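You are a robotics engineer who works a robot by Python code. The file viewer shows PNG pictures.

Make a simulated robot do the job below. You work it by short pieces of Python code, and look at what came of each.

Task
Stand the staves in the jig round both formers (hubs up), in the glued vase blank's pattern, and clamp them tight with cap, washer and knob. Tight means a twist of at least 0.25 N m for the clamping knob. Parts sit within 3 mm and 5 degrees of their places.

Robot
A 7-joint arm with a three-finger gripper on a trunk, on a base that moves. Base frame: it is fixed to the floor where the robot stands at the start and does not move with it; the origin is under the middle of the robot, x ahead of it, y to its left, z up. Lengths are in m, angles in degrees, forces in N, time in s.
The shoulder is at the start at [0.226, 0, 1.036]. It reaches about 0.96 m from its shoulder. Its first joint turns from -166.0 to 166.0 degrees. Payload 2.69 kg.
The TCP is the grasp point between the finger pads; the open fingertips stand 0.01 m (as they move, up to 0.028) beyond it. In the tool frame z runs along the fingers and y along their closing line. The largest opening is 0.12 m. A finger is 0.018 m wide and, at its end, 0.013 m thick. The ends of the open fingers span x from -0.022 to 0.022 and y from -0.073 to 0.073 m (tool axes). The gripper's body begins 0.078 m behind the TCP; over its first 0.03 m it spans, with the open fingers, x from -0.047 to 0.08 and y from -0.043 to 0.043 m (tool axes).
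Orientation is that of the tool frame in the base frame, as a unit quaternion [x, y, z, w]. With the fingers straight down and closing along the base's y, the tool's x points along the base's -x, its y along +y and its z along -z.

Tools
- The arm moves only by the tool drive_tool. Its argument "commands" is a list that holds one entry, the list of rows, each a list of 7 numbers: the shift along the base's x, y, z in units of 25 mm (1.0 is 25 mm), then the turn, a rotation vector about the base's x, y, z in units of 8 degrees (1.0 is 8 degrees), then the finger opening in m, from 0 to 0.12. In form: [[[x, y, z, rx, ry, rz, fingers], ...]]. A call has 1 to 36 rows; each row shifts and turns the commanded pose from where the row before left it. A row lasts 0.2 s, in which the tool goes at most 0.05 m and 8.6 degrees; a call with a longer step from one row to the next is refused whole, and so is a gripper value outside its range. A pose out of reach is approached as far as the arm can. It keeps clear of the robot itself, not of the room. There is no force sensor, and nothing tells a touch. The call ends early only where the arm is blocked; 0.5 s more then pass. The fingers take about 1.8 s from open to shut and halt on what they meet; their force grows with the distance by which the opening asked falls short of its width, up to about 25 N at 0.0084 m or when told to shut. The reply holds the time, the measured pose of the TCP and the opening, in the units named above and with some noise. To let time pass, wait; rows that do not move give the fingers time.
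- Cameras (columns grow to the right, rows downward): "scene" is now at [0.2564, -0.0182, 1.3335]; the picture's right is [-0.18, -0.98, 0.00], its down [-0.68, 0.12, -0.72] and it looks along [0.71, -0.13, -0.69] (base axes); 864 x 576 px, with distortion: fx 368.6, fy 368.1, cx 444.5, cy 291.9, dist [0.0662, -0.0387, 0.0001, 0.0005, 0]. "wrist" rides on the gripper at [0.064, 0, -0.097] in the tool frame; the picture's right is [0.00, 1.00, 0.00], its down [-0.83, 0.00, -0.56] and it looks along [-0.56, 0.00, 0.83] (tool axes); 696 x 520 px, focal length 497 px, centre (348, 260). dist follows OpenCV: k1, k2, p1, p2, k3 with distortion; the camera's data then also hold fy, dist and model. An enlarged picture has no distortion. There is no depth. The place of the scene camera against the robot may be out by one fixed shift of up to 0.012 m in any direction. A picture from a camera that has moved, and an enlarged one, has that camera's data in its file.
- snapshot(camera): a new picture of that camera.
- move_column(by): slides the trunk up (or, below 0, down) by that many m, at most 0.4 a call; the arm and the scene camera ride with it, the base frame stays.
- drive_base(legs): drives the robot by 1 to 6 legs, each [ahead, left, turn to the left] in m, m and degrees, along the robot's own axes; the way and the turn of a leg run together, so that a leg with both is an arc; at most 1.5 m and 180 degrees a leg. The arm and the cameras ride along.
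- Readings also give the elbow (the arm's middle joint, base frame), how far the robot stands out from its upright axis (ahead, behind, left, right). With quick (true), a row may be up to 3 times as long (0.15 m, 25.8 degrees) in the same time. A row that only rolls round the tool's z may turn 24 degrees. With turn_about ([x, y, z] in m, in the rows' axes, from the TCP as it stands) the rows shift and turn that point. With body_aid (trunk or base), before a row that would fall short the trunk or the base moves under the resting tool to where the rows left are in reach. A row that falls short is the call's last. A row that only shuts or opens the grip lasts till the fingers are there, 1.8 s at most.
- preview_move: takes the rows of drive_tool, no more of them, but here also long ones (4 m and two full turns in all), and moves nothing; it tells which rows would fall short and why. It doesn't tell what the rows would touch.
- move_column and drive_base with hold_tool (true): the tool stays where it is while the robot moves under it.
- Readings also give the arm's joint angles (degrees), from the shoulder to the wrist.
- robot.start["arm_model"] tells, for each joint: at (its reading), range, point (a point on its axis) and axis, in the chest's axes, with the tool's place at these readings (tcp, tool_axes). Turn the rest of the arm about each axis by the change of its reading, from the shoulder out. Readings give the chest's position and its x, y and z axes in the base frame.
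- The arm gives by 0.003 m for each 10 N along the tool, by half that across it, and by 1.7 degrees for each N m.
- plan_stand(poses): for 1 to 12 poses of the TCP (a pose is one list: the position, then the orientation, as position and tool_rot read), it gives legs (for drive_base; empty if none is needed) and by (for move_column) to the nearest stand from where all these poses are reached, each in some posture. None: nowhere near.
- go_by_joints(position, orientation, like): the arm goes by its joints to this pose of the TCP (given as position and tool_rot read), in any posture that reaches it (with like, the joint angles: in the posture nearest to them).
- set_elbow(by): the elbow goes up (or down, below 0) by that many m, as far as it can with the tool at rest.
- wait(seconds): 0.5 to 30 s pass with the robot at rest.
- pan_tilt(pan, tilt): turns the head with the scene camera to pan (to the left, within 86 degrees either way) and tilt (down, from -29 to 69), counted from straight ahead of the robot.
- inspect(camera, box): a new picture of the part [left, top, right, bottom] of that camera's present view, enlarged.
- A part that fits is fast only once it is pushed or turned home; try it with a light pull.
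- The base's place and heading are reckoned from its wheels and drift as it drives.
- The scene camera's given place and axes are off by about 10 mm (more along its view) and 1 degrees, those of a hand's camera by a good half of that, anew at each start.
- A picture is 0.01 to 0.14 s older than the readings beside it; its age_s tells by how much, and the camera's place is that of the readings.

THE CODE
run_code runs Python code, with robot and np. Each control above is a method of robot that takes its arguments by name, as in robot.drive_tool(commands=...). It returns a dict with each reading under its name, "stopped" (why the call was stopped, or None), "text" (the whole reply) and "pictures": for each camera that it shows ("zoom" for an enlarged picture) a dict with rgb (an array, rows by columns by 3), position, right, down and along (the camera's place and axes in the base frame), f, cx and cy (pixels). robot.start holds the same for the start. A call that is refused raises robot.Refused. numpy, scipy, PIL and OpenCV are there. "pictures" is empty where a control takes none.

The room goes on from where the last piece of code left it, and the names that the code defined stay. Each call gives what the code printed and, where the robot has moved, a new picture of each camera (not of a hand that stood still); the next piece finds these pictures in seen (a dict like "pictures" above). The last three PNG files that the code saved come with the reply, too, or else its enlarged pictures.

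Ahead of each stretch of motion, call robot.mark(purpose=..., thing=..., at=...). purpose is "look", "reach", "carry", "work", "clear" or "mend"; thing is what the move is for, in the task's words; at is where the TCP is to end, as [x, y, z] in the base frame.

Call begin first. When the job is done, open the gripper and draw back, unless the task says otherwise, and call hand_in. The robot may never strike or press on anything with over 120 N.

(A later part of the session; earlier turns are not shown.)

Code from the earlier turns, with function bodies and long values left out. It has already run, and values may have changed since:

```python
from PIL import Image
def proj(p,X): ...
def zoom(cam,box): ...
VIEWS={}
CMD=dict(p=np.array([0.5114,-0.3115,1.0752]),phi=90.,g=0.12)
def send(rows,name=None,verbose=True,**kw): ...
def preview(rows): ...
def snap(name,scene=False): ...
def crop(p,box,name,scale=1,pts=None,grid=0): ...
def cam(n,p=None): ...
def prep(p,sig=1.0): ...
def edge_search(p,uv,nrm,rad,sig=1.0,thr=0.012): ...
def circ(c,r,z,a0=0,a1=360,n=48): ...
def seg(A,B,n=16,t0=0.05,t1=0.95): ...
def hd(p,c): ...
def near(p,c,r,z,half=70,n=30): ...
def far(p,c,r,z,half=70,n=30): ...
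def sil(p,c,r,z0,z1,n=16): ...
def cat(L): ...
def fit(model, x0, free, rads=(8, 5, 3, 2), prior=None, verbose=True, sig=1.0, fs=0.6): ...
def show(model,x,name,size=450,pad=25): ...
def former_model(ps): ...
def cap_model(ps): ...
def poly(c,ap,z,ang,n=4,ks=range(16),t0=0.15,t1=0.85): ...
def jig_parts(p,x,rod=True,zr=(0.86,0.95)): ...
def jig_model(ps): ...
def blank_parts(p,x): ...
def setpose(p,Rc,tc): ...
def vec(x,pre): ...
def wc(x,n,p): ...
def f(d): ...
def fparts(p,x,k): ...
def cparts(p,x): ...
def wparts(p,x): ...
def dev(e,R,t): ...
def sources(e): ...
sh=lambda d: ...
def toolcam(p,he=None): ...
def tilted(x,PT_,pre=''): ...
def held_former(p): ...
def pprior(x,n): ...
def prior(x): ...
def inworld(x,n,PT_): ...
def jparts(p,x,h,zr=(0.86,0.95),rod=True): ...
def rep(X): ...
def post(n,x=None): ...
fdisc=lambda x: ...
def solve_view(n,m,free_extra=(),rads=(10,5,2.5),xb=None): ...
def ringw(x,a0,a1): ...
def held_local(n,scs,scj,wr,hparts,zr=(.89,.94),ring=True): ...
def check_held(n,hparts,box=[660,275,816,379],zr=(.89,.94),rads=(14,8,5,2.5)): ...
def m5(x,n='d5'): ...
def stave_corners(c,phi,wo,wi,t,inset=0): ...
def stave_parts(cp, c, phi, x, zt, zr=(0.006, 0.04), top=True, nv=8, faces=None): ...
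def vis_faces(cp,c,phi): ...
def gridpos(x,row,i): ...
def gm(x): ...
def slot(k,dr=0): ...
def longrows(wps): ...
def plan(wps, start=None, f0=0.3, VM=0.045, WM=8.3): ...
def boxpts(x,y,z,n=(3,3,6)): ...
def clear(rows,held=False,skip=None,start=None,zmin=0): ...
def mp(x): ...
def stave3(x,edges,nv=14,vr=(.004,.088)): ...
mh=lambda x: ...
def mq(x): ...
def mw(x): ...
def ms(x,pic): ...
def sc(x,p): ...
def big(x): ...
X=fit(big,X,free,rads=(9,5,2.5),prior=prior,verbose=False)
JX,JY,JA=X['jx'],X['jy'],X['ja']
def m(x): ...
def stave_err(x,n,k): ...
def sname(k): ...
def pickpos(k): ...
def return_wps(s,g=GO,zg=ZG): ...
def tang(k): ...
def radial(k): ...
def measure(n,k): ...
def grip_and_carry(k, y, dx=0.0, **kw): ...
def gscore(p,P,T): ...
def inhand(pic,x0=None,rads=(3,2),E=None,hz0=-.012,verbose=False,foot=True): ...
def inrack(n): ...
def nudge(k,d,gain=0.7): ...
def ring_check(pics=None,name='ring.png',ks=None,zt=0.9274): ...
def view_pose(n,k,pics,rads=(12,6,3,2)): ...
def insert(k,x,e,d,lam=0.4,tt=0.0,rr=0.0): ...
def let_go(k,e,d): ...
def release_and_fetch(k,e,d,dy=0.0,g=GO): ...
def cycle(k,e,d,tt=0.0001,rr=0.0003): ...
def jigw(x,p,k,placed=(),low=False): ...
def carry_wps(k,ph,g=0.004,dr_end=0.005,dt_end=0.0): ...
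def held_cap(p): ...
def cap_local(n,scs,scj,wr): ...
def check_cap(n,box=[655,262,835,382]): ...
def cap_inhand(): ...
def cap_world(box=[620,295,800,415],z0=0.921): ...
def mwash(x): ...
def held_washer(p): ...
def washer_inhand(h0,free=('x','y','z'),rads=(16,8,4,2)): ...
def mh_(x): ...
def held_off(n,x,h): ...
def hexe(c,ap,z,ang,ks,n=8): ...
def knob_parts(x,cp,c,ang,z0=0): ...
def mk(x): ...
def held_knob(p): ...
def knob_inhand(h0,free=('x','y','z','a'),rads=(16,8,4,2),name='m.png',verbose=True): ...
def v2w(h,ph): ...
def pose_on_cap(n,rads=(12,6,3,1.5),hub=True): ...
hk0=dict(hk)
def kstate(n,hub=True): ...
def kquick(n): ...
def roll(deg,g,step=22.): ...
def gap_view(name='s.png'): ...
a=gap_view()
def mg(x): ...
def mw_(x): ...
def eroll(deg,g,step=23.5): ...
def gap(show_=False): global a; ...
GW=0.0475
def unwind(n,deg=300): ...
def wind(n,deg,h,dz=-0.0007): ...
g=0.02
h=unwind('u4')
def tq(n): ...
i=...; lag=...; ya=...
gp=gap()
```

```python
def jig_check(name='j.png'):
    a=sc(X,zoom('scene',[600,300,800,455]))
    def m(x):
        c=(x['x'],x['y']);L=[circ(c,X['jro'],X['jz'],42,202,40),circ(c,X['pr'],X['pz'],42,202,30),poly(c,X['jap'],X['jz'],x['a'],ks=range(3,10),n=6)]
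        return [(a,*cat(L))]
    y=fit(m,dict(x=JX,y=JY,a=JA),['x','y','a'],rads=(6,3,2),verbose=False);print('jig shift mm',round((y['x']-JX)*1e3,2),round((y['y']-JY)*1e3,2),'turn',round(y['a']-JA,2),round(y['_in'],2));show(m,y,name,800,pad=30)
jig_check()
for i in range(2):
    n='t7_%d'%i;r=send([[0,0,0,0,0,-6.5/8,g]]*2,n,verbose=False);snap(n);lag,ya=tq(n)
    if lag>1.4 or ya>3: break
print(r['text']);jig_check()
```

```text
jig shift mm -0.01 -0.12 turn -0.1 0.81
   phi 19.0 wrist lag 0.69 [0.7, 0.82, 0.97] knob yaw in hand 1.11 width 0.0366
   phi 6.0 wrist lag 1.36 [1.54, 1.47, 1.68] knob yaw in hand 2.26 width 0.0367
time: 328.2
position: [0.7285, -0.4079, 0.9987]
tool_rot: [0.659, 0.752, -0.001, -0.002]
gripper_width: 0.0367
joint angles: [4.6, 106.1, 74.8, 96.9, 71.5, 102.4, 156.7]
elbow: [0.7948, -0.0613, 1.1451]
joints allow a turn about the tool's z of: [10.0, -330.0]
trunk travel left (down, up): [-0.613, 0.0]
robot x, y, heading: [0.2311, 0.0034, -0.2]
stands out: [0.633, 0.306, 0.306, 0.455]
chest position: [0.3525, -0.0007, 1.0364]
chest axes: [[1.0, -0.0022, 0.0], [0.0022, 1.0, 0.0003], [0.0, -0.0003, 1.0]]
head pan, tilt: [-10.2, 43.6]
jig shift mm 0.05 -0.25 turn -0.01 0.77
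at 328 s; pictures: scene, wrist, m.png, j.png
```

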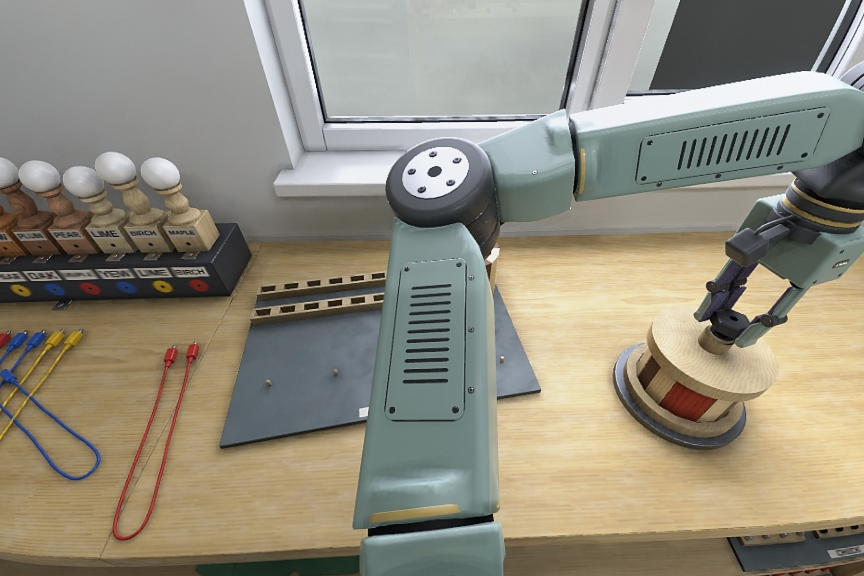

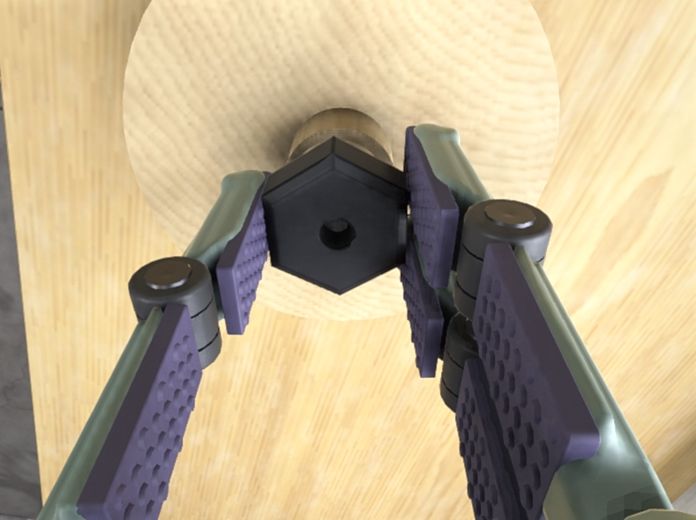

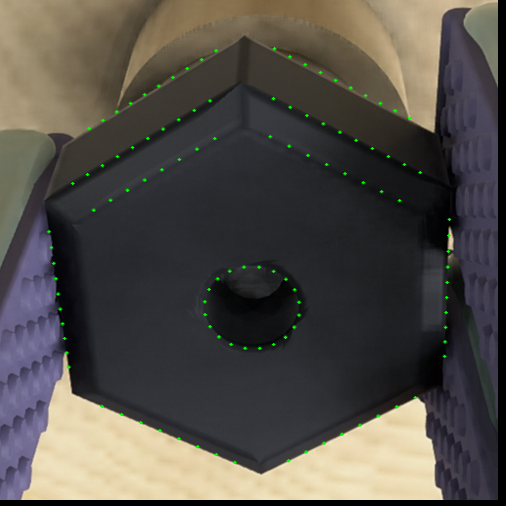

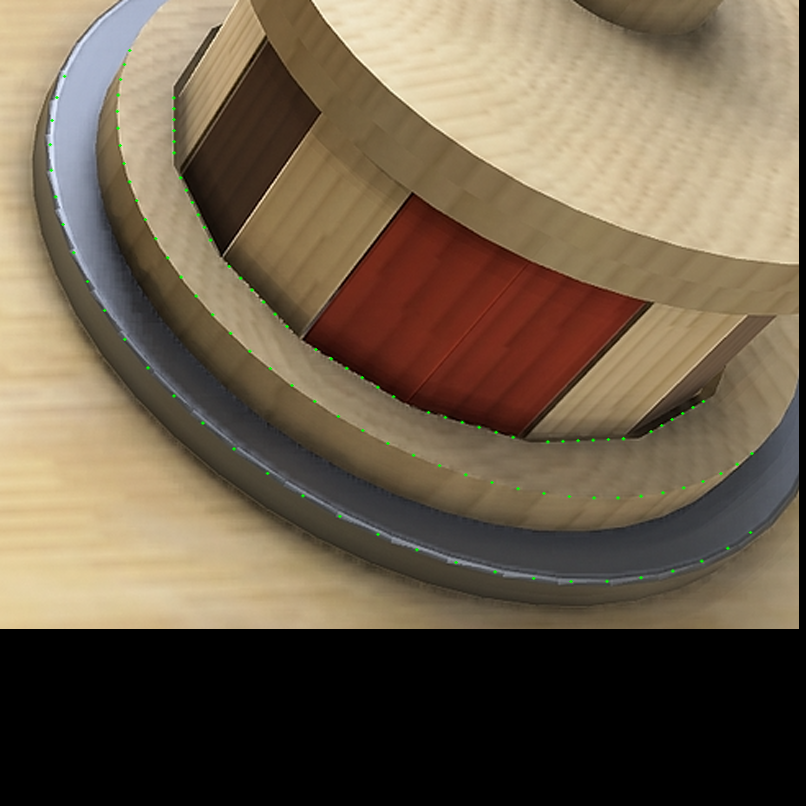

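```python
before=CMD['phi']+lag+ya
robot.mark(purpose='clear',thing='knob',at=[0.62,-0.34,1.07])
r=send([[0,0,0,0,0,0,0.052]],'f0');snap('f0');lag2,ya2=tq('f0');print('knob heading before/after',round(before,2),round(CMD['phi']+lag2+ya2,2))
p=CMD['p'];rows=plan([(p[0],p[1],1.03,6,.06,.6),(p[0]-.02,p[1]+.008,1.058,18,.085,1),(.62,-.34,1.068,70,.12,.3)],f0=.2);preview(rows)
r=send(rows,'f1');snap('f1',True)
jig_check();cw=cap_world(z0=.918);gp=gap()
```

```text
f0 t 328.9 cmd [ 0.7294 -0.4085  0.9996] 6.0 err mm [-0.5  0.9 -0.6] rot [ 0.07  0.25 -0.09] fk [ 0.2  1.8 -0.8] w 0.0516 q [4.6, 106.0, 74.7, 96.8, 71.6, 102.6, 158.2] stop None
   phi 6.0 wrist lag -0.02 [-0.09, -0.11, 0.27] knob yaw in hand 3.63 width 0.0516
knob heading before/after 9.62 9.61
every row is in reach
f1 t 332.3 cmd [ 0.62  -0.34   1.068] 70.0 err mm [ 0.3 -0.1  1.1] rot [-0.04 -0.23  0.08] fk [-0.   1.1 -1. ] w 0.1187 q [-1.0, 115.3, 63.1, 111.9, 56.0, 102.8, 78.9] stop None
jig shift mm 0.12 -0.09 turn -0.03 0.78
cap underside centre [ 0.7295 -0.4077  0.9177] tilt [0.19 0.1 ] 0.85
  gap under the knob mm 3.05
at 332 s; pictures: scene, wrist, j.png, m.png, s.png
```

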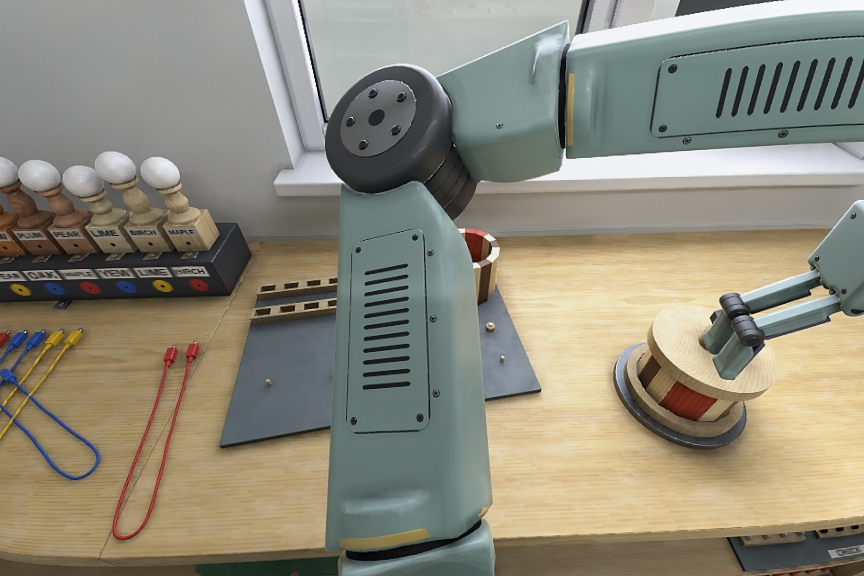

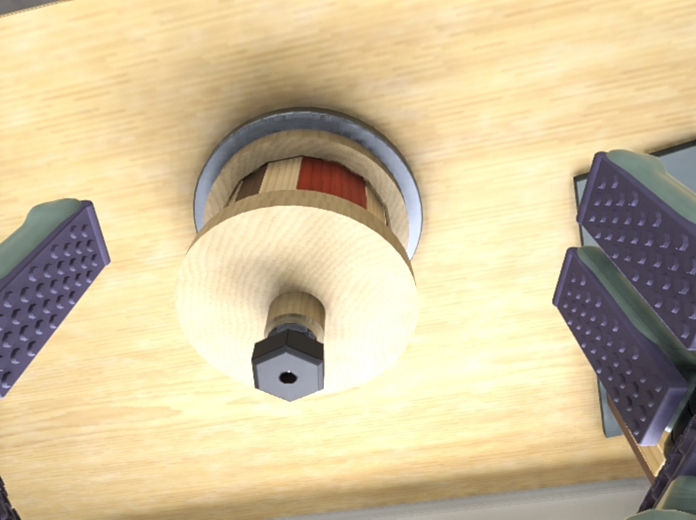

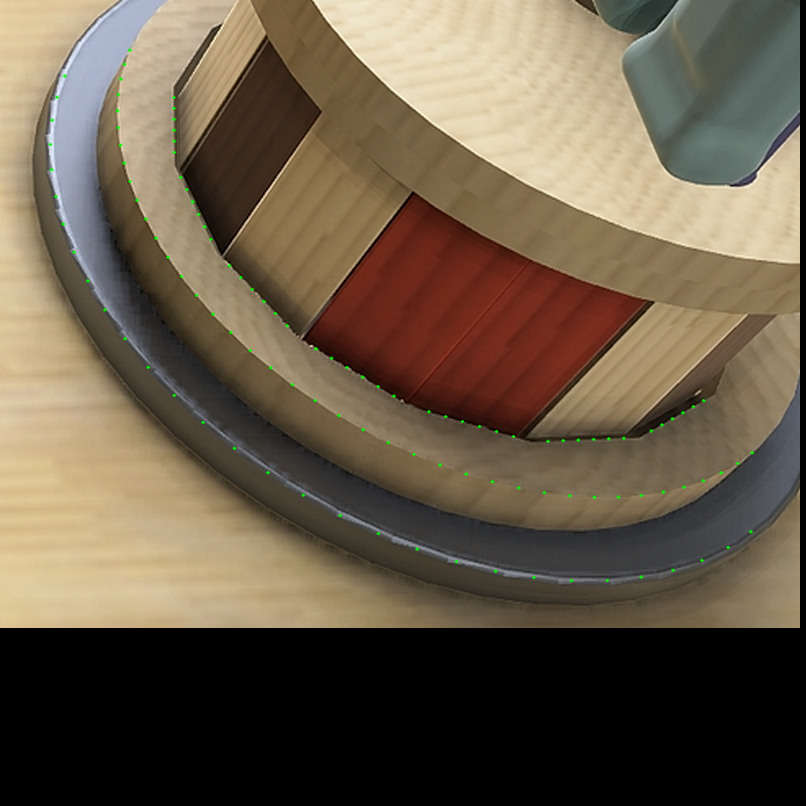

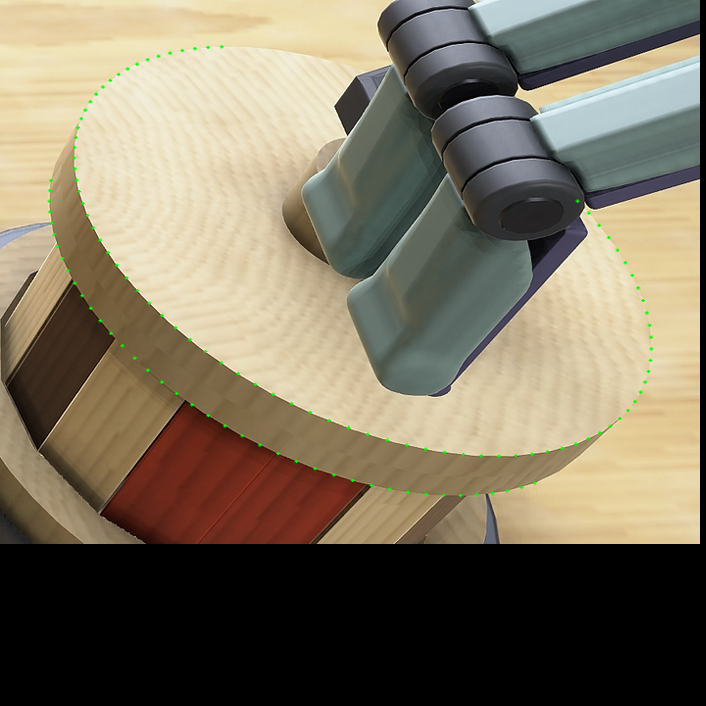

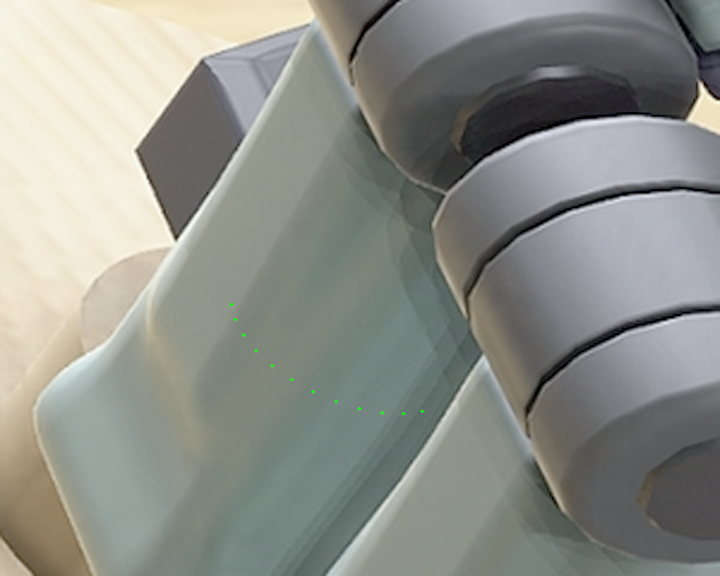

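```python
from PIL import Image
r = robot.snapshot(camera='scene')
Image.fromarray(r['pictures']['scene']['rgb']).save('final_scene.png')
r2 = robot.snapshot(camera='wrist')
Image.fromarray(r2['pictures']['wrist']['rgb']).save('final_wrist.png')
r3 = robot.inspect(camera='wrist', box=[180,230,440,470])
Image.fromarray(r3['pictures']['zoom']['rgb']).save('final_zoom.png')
print(r2['text'])
```

```text
taken
at 332 s; pictures: final_scene.png, final_wrist.png, final_zoom.png
```

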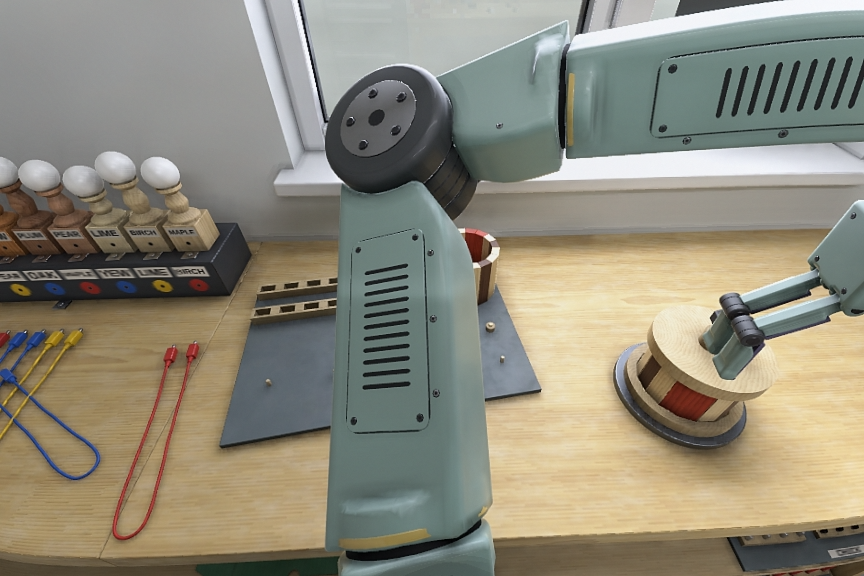

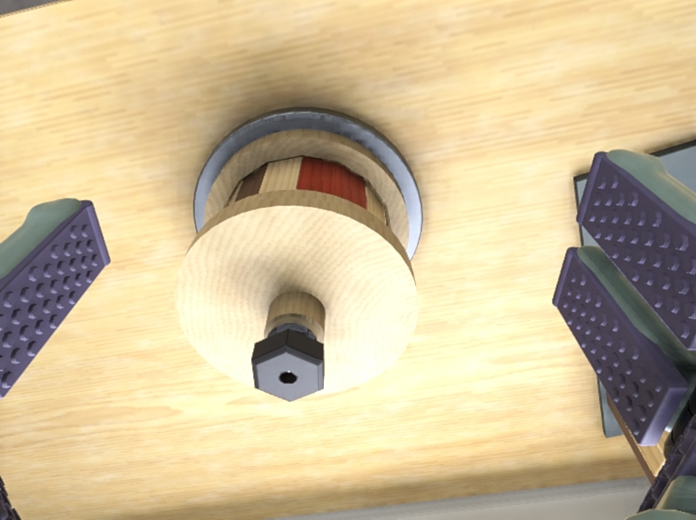

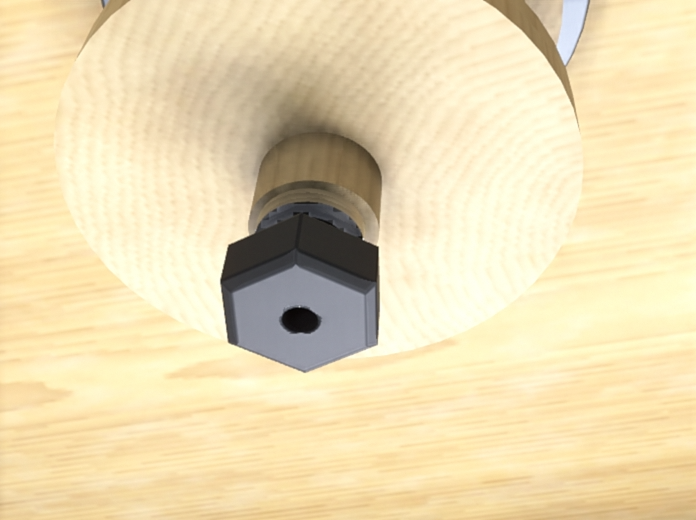

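Request:
hand_in()

```text
Handed in.
```

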